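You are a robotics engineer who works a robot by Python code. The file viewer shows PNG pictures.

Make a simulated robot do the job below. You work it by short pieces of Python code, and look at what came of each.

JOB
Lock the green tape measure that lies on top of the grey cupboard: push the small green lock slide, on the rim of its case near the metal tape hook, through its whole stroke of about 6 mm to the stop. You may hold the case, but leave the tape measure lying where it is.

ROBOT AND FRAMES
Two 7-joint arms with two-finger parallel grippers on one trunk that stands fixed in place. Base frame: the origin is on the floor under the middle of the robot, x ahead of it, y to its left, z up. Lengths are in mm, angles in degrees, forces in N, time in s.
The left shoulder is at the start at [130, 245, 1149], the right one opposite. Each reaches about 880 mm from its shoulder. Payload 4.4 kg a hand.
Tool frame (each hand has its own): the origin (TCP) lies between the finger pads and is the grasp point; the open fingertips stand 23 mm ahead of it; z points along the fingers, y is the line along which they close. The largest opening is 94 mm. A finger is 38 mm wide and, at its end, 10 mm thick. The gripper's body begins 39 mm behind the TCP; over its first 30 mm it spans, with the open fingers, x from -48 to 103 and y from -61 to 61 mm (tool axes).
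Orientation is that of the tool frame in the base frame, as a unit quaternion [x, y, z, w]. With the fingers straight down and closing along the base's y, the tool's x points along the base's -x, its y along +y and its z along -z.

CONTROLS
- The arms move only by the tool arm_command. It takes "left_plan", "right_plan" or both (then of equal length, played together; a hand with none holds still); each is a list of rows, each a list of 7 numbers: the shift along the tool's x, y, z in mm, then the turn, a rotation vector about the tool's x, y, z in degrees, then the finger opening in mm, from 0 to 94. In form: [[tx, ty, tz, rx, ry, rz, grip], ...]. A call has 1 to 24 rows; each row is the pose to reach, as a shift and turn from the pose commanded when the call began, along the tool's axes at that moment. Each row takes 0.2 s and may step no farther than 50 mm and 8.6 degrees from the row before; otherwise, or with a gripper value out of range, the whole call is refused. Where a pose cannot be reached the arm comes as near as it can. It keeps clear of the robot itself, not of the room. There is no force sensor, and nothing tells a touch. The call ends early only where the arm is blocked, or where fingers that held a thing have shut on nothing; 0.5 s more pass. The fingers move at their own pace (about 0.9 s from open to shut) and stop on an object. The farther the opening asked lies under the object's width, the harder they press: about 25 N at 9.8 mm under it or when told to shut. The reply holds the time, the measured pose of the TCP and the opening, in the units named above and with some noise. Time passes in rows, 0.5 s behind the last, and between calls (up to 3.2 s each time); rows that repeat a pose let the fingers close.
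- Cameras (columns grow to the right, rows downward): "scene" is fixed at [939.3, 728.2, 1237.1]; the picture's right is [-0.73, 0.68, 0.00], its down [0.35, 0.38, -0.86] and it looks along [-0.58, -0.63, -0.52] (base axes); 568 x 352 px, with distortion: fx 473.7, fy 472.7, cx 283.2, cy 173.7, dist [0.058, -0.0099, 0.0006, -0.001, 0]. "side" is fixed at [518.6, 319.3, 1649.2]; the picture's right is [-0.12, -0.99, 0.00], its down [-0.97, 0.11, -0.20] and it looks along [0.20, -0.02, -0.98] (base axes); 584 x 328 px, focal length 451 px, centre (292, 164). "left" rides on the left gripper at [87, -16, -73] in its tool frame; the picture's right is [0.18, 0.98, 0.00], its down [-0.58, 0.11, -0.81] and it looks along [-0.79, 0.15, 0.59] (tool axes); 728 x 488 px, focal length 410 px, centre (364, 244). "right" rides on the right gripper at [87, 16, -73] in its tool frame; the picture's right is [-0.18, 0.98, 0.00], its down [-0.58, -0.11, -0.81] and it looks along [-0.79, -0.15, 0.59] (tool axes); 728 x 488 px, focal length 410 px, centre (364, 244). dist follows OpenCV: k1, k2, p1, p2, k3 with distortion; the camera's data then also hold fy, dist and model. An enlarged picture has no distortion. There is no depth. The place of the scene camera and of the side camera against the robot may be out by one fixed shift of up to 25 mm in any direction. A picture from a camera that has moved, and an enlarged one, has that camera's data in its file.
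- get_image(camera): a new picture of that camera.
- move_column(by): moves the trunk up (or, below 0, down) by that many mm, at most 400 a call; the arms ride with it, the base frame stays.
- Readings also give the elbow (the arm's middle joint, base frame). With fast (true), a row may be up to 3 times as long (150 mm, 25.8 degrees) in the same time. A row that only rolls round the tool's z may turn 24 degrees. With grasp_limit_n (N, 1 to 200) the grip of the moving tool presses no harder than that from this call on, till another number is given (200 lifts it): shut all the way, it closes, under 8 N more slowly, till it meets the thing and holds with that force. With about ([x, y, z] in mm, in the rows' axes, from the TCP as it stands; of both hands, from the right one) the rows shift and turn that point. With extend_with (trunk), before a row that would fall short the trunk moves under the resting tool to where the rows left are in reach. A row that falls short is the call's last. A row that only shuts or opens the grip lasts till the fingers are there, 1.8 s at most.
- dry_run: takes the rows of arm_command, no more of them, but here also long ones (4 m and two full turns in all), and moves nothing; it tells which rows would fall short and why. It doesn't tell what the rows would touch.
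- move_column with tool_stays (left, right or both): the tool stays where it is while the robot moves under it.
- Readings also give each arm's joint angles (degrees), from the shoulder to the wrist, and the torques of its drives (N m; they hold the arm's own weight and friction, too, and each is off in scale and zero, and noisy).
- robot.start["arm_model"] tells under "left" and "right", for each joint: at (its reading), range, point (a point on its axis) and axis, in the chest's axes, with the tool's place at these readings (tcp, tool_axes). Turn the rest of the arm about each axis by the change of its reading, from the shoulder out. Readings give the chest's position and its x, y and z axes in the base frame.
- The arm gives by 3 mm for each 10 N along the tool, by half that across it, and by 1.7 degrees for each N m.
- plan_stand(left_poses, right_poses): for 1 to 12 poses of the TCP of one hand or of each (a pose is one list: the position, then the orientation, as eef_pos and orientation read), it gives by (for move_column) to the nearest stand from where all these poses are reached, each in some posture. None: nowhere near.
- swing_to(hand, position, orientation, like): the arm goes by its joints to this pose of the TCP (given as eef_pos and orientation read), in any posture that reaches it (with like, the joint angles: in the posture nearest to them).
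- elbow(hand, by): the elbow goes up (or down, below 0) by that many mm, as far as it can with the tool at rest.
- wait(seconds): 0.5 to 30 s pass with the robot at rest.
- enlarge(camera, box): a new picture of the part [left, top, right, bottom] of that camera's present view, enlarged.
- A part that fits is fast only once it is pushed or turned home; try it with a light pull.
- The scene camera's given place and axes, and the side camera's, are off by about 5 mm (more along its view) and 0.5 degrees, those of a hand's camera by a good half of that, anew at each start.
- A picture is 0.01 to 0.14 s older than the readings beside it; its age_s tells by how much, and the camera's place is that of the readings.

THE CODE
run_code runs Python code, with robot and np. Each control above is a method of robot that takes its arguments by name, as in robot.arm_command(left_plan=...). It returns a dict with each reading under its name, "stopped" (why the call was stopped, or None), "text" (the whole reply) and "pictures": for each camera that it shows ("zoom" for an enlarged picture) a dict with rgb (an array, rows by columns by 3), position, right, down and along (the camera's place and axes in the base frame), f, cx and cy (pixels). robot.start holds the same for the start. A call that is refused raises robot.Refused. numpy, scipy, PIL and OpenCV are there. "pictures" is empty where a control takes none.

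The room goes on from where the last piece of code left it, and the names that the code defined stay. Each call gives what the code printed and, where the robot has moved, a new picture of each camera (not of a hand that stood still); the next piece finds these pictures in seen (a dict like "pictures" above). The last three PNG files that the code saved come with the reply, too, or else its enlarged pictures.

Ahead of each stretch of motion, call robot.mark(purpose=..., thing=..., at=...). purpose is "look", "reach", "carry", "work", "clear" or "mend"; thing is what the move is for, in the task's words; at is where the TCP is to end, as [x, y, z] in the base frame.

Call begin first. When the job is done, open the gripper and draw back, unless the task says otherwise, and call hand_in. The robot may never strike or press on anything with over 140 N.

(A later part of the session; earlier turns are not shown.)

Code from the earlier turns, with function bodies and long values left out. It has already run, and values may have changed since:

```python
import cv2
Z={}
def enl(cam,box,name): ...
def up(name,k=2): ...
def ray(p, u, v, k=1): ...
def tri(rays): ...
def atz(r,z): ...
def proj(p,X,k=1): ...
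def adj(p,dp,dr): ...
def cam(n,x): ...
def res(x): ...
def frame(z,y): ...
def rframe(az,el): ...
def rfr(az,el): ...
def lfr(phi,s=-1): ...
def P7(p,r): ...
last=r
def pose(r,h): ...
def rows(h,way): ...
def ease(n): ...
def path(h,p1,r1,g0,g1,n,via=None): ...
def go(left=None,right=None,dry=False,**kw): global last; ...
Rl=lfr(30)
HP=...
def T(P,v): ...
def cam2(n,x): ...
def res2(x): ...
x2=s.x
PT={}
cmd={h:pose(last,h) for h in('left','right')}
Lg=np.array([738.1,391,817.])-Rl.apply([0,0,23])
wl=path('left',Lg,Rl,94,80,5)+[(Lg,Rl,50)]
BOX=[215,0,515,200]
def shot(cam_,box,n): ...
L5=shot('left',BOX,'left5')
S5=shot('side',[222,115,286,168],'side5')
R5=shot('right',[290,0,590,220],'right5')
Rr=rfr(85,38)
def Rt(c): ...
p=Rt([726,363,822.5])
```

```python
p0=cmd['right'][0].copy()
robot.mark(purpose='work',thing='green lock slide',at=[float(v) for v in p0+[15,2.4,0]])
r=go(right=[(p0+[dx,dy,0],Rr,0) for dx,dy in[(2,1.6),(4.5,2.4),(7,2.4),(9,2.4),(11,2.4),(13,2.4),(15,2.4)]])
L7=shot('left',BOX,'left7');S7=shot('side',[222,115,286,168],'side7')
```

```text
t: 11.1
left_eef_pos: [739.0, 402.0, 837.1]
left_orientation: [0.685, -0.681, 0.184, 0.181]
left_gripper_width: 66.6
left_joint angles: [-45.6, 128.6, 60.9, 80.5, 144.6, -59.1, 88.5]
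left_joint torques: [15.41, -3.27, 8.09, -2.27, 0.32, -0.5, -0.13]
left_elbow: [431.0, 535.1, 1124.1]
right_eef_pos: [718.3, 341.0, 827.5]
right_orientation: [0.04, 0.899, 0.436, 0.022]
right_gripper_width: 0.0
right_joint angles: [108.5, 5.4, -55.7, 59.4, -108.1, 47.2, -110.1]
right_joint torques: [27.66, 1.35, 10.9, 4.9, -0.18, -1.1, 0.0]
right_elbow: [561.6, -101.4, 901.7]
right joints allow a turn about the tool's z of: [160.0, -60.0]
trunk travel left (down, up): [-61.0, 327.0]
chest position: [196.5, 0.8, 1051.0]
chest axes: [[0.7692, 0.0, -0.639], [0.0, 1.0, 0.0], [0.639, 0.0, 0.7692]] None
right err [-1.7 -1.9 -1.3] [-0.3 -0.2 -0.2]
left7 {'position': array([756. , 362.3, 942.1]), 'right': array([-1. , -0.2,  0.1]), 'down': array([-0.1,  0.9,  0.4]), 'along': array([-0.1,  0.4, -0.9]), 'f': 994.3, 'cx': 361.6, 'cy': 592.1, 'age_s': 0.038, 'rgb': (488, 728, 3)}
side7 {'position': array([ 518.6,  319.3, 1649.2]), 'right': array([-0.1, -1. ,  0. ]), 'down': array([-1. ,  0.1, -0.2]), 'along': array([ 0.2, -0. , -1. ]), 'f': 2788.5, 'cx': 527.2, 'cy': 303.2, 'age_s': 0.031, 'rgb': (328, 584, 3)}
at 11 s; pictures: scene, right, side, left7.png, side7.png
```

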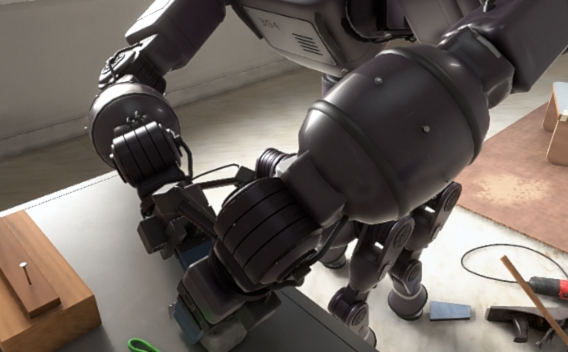

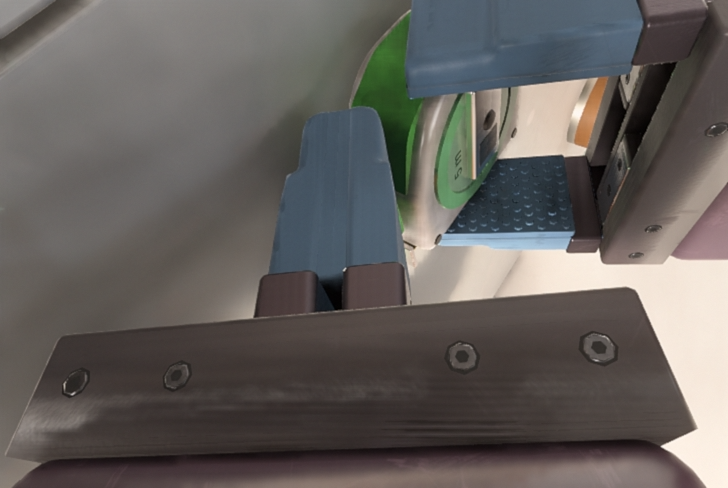

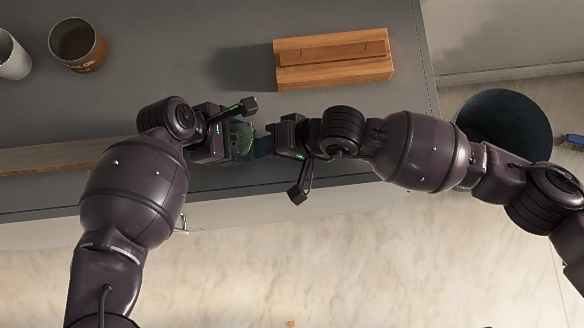

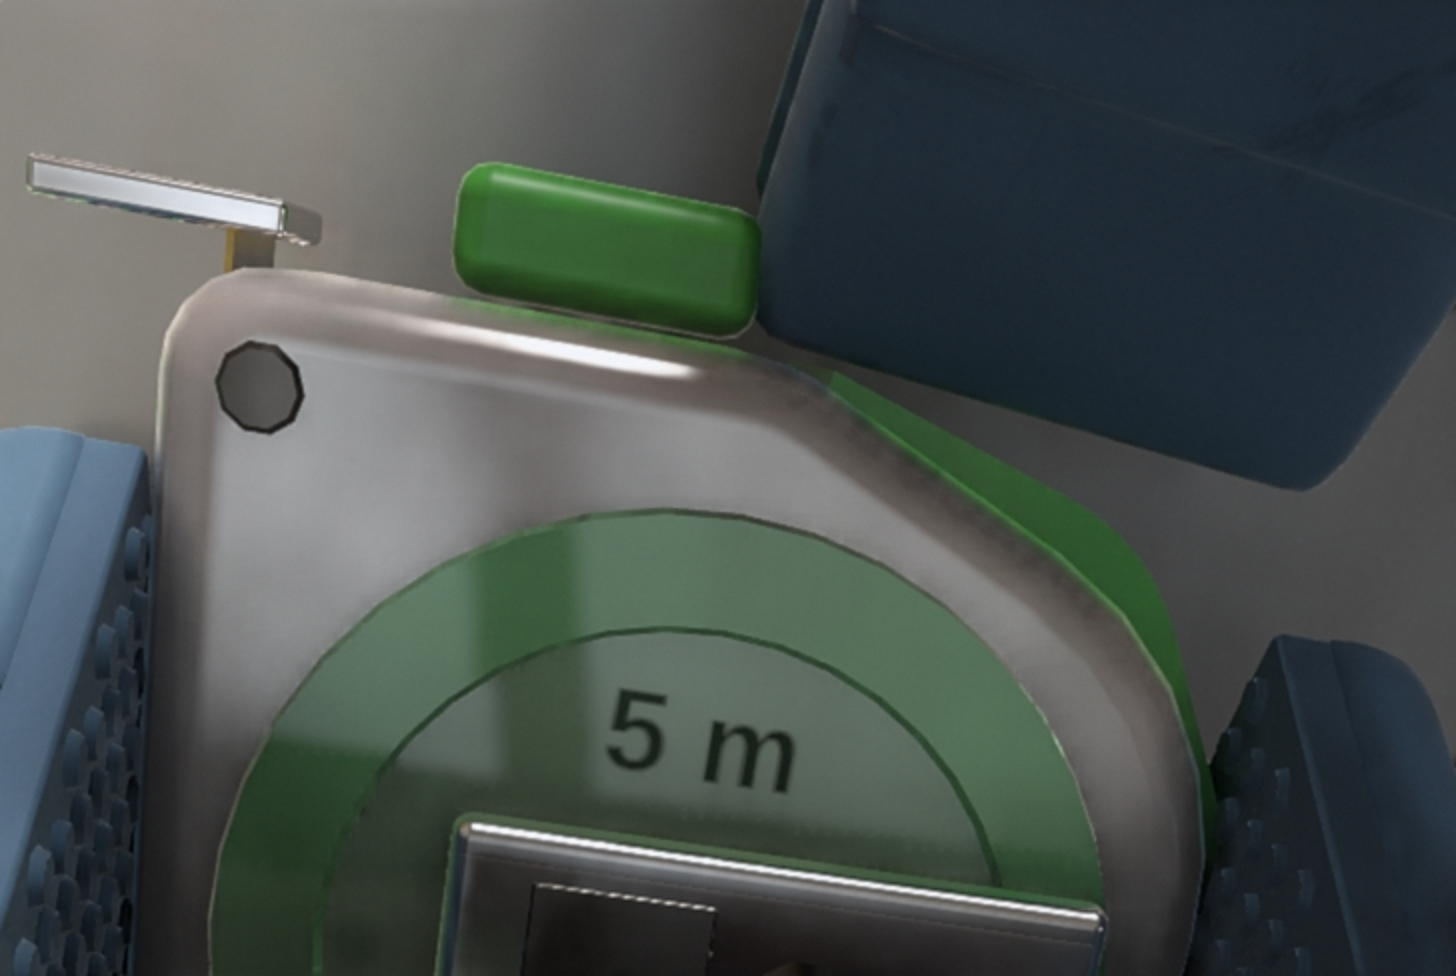

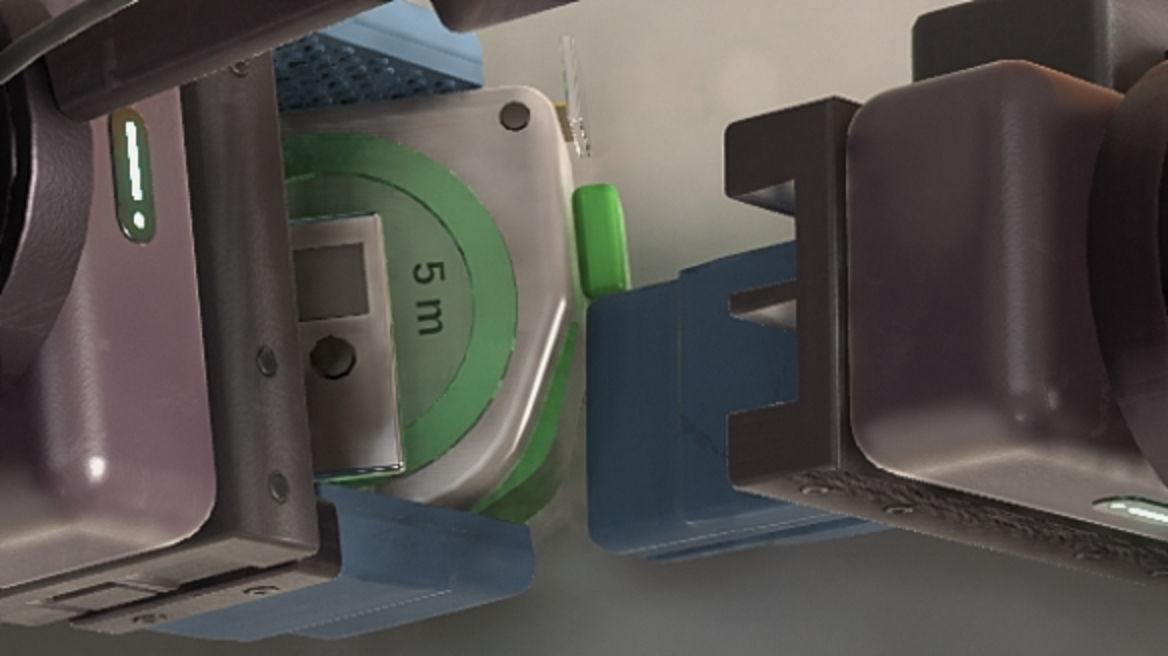

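```python
def slide(n):
    im=Z[n]['rgb'].astype(float);g=(im[...,1]-np.maximum(im[...,0],im[...,2]))/(im[...,1]+1)
    g=cv2.resize(g,None,fx=4,fy=4,interpolation=cv2.INTER_LINEAR)
    m=(g>0.25).astype(np.uint8);m=cv2.morphologyEx(m,cv2.MORPH_OPEN,np.ones((25,25),np.uint8))
    k,lab=cv2.connectedComponents(m);ys,xs_=np.nonzero(lab==lab[520,1300])
    c=cv2.convexHull(np.c_[xs_,ys].astype(np.int32))[:,0]
    X=np.array([atz(ray(L5,u,v,4),823) for u,v in c]);return round(X[:,0].min(),2),round(X[:,0].max(),2)
for n in('left5','left6','left7'):print(n,slide(n))
```

```text
left5 (np.float64(731.24), np.float64(748.72))
left6 (np.float64(731.24), np.float64(748.69))
left7 (np.float64(737.16), np.float64(754.6))
at 11 s; pictures: none, as the robot has not moved
```

```python
robot.mark(purpose='work',thing='green lock slide',at=[float(v) for v in p0+[17,2.4,0]])
r=go(right=[(p0+[17,2.4,0],Rr,0)])
L8=shot('left',BOX,'left8');print(slide('left8'))
```

```text
t: 11.6
left_eef_pos: [739.3, 401.8, 837.1]
left_orientation: [0.684, -0.682, 0.186, 0.18]
left_gripper_width: 66.6
left_joint angles: [-45.6, 128.6, 60.9, 80.5, 144.5, -59.1, 88.4]
left_joint torques: [15.13, -2.85, 8.0, -2.17, 0.46, -0.82, -0.06]
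left_elbow: [431.0, 535.1, 1124.1]
right_eef_pos: [718.7, 340.9, 827.5]
right_orientation: [0.04, 0.899, 0.435, 0.021]
right_gripper_width: 0.0
right_joint angles: [108.5, 5.4, -55.7, 59.3, -107.9, 47.3, -110.3]
right_joint torques: [27.47, 3.57, 11.47, 4.35, -0.4, -1.13, 0.02]
right_elbow: [561.6, -101.4, 901.7]
right joints allow a turn about the tool's z of: [160.0, -60.0]
trunk travel left (down, up): [-61.0, 327.0]
chest position: [196.5, 0.8, 1051.0]
chest axes: [[0.7692, -0.0001, -0.639], [0.0, 1.0, -0.0001], [0.639, 0.0, 0.7692]] None
right err [-3.3 -2.  -1.3] [-0.4 -0.1 -0.2]
left8 {'position': array([754.1, 363.9, 943.1]), 'right': array([-1. , -0.2,  0.1]), 'down': array([-0.1,  0.9,  0.4]), 'along': array([-0.1,  0.4, -0.9]), 'f': 994.3, 'cx': 361.6, 'cy': 592.1, 'age_s': 0.022, 'rgb': (488, 728, 3)}
(np.float64(737.18), np.float64(754.6))
at 12 s; pictures: scene, side, left8.png
```

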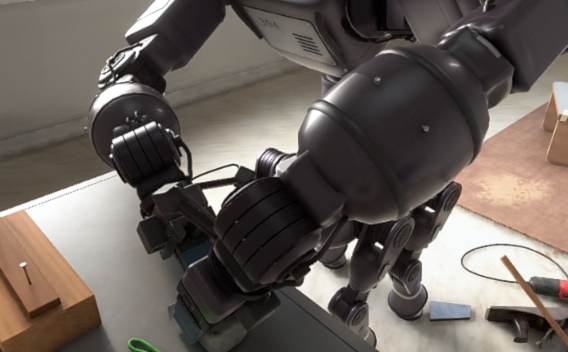

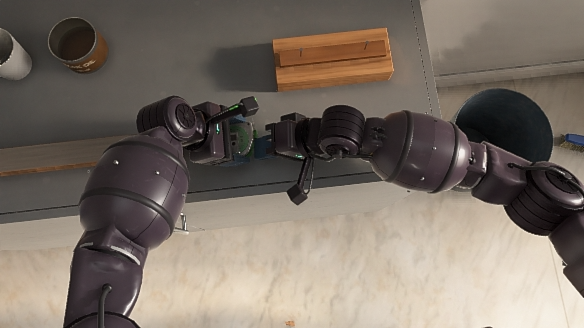

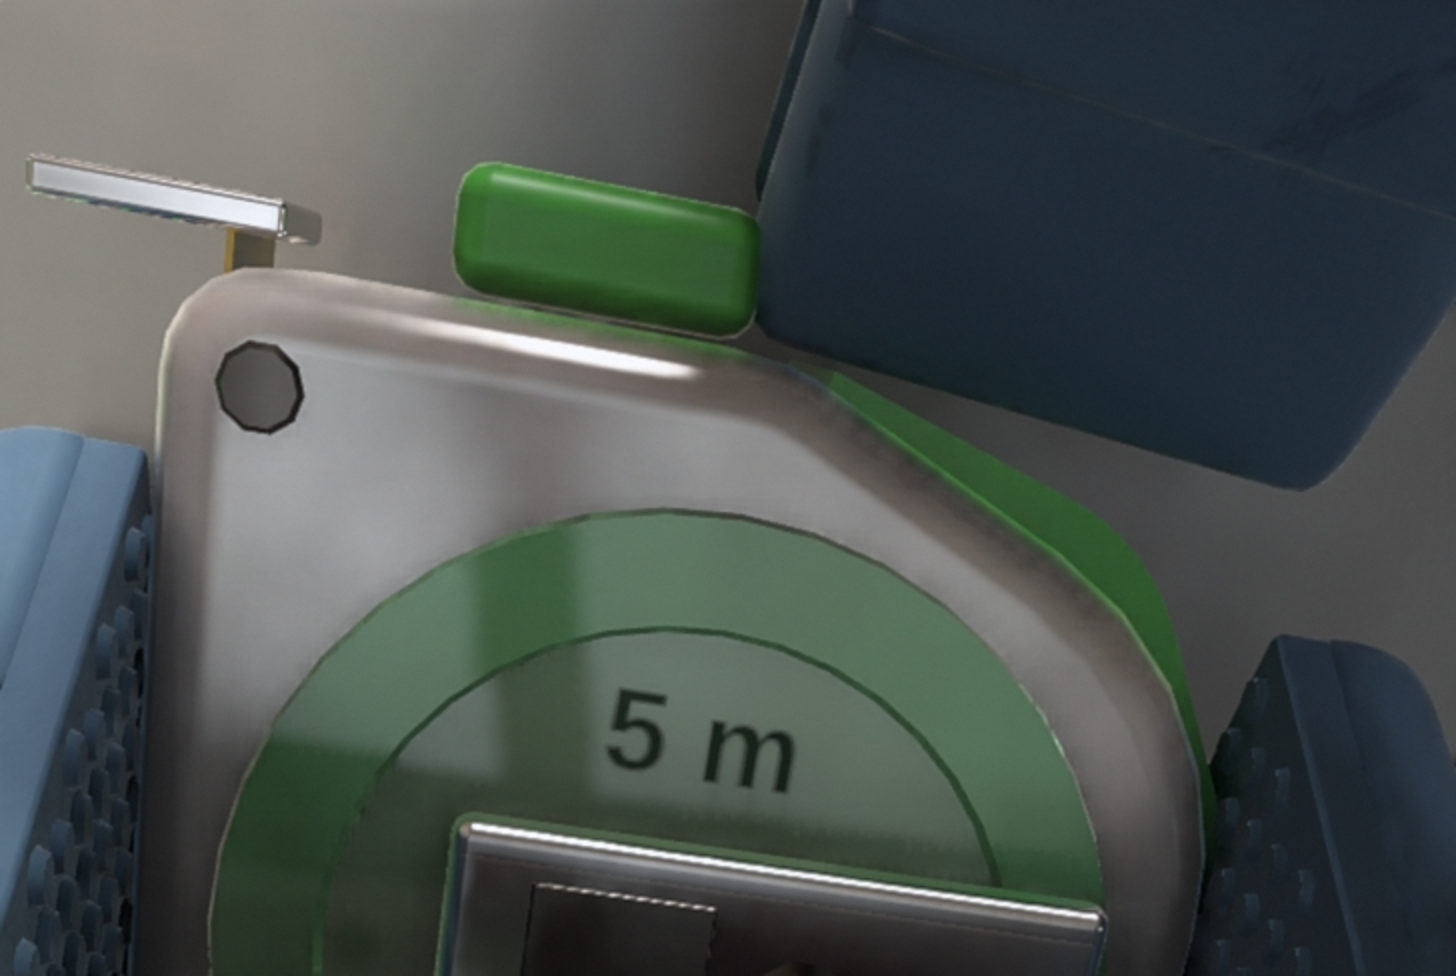

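```python
pe=np.array([675,230,910.])
robot.mark(purpose='clear',thing='green lock slide',at=[float(v) for v in pe])
pa=p0+[9,0.5,0.5]
w=[(pa,Rr,0)]+[(pa+(pe-pa)*t,Rr,g) for t,g in zip(ease(7),[0,0,30,60,94,94,94])]
r=go(right=w)
L9=shot('left',BOX,'left9');print(slide('left9'))
```

```text
t: 13.7
left_eef_pos: [737.7, 402.0, 836.4]
left_orientation: [-0.682, 0.684, -0.184, -0.182]
left_gripper_width: 66.6
left_joint angles: [-45.9, 128.8, 60.9, 80.4, 144.7, -59.2, 87.9]
left_joint torques: [15.75, -3.44, 8.79, -3.99, 0.51, -0.16, 0.01]
left_elbow: [426.0, 533.7, 1124.5]
right_eef_pos: [673.9, 230.0, 908.7]
right_orientation: [0.039, 0.898, 0.437, 0.021]
right_gripper_width: 94.4
right_joint angles: [104.7, 23.9, -52.6, 93.4, -111.9, 57.7, -92.5]
right_joint torques: [25.54, 1.24, 12.05, 4.75, 0.03, -0.94, -0.01]
right_elbow: [593.2, -220.6, 906.0]
right joints allow a turn about the tool's z of: [240.0, -80.0]
trunk travel left (down, up): [-61.0, 327.0]
chest position: [195.8, 1.4, 1050.7]
chest axes: [[0.7713, -0.0001, -0.6365], [0.0, 1.0, -0.0001], [0.6365, 0.0001, 0.7713]] None
right err [-1.1  0.  -1.3] [-0.1 -0.2 -0.1]
left9 {'position': array([753.6, 360.5, 943.4]), 'right': array([-1. , -0.2,  0.1]), 'down': array([-0.1,  0.9,  0.4]), 'along': array([-0.1,  0.4, -0.9]), 'f': 994.3, 'cx': 361.6, 'cy': 592.1, 'age_s': 0.038, 'rgb': (488, 728, 3)}
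(np.float64(737.12), np.float64(754.59))
at 14 s; pictures: scene, right, side, left9.png
```

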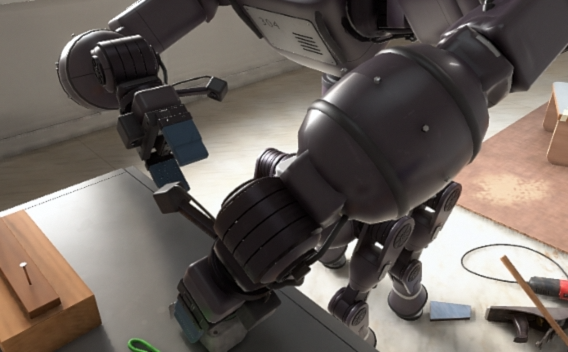

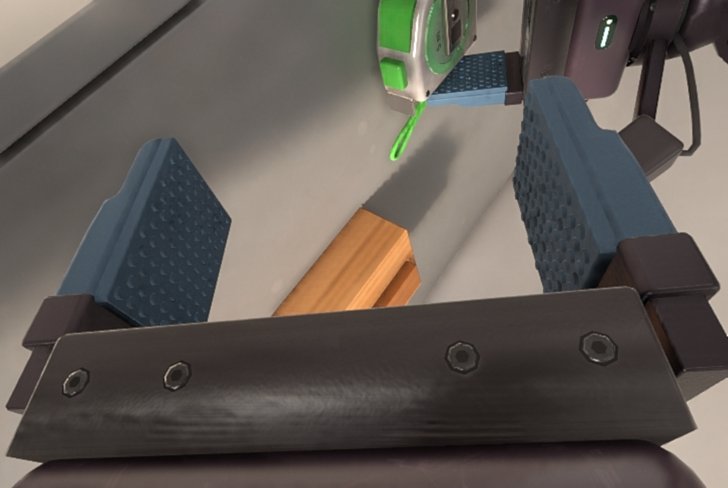

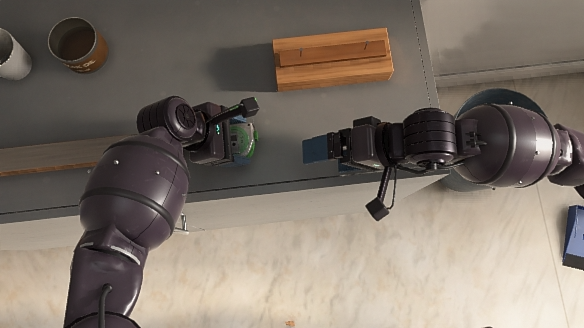

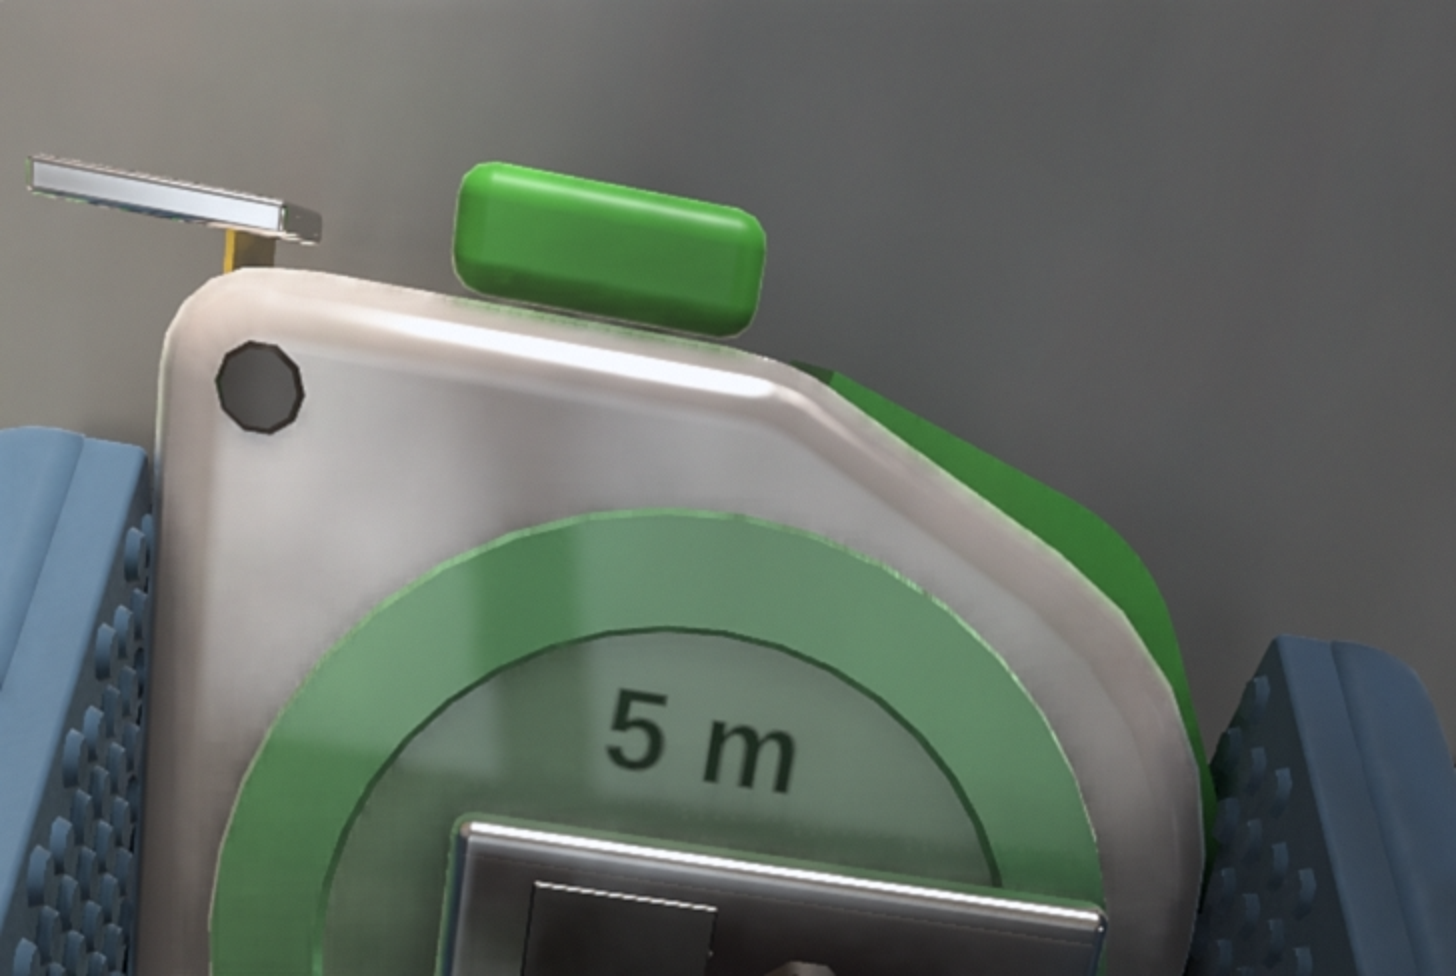

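```python
pe=np.array([700,470,960.])
w=[(Lg,Rl,82)]+path('left',pe,Rl,82,94,8,via=Lg-Rl.apply([0,0,90]))
w=[(p,q,82 if i<3 else 94) for i,(p,q,g) in enumerate(w)]
d=go(w,dry=True)
if 'every row' in d['text']:
    robot.mark(purpose='clear',thing='case of the green tape measure',at=[float(v) for v in pe])
    r=go(w)
    S10=shot('side',[206,115,270,168],'side10');C10=shot('scene',[160,275,260,352],'scene10')
```

```text
every row is in reach
t: 16.4
left_eef_pos: [700.5, 470.0, 957.8]
left_orientation: [-0.682, 0.685, -0.184, -0.182]
left_gripper_width: 93.8
left_joint angles: [-33.2, 115.7, 65.0, 82.0, 137.2, -77.9, 93.3]
left_joint torques: [12.54, 2.44, 9.67, -2.94, 0.39, -0.08, 0.05]
left_elbow: [355.9, 573.6, 1141.4]
right_eef_pos: [673.7, 230.4, 908.5]
right_orientation: [0.039, 0.898, 0.437, 0.02]
right_gripper_width: 94.4
right_joint angles: [104.8, 23.8, -52.6, 93.4, -111.8, 57.8, -92.5]
right_joint torques: [25.69, 1.83, 12.19, 5.04, -0.08, -0.86, 0.09]
right_elbow: [595.2, -220.1, 906.0]
left joints allow a turn about the tool's z of: [260.0, -80.0]
trunk travel left (down, up): [-61.0, 327.0]
chest position: [195.8, 0.7, 1050.1]
chest axes: [[0.77, 0.0, -0.638], [0.0, 1.0, 0.0], [0.638, 0.0, 0.77]] None
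left err [ 0.5  0.  -2.2] [ 0.  -0.2 -0.2]
side10 {'position': array([ 518.6,  319.3, 1649.2]), 'right': array([-0.1, -1. ,  0. ]), 'down': array([-1. ,  0.1, -0.2]), 'along': array([ 0.2, -0. , -1. ]), 'f': 2788.5, 'cx': 626.2, 'cy': 303.2, 'age_s': 0.032, 'rgb': (328, 584, 3)}
scene10 {'position': array([ 939.3,  728.2, 1237.1]), 'right': array([-0.7,  0.7,  0. ]), 'down': array([ 0.4,  0.4, -0.9]), 'along': array([-0.6, -0.6, -0.5]), 'f': 2177.2, 'cx': 617.5, 'cy': -463.1, 'age_s': 0.04, 'rgb': (351, 568, 3)}
at 16 s; pictures: scene, left, side, side10.png, scene10.png
```

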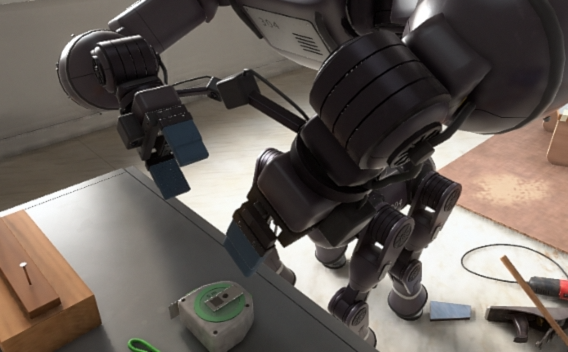

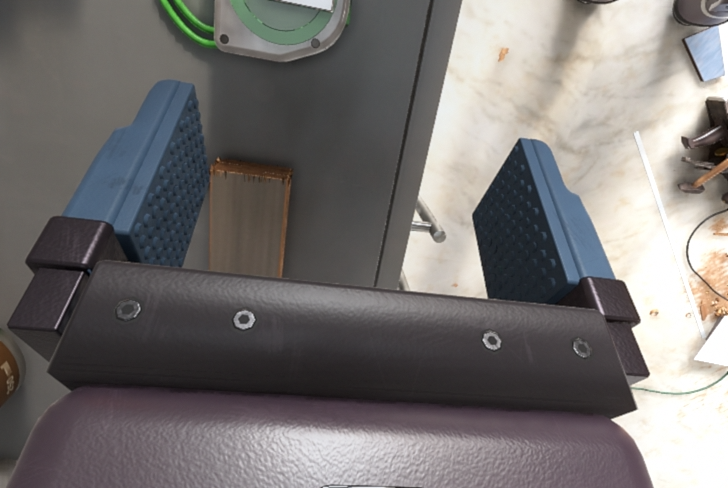

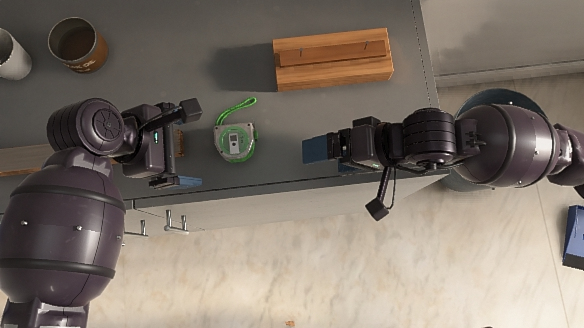

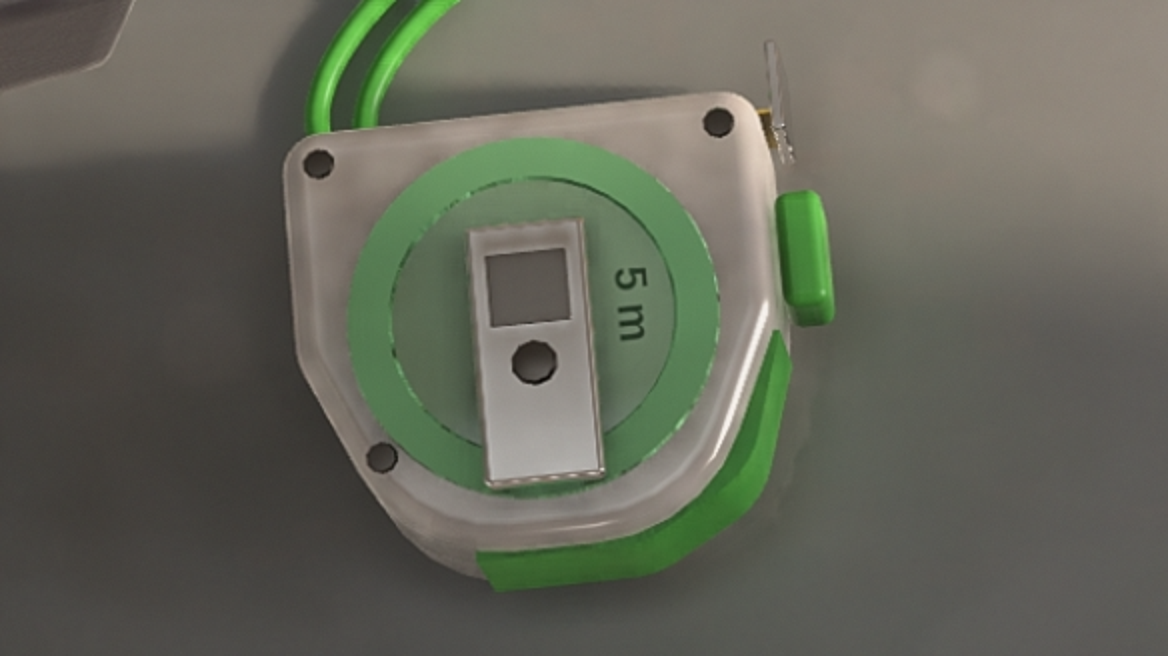

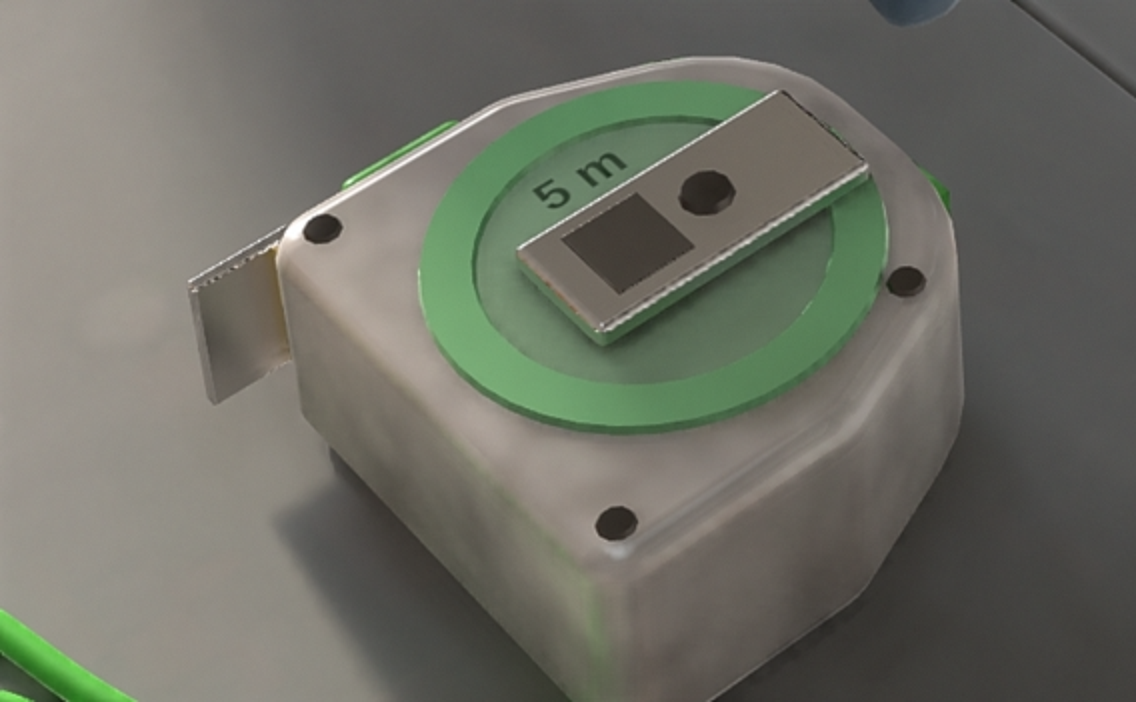

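Request:
hand_in()

```text
Handed in.
```

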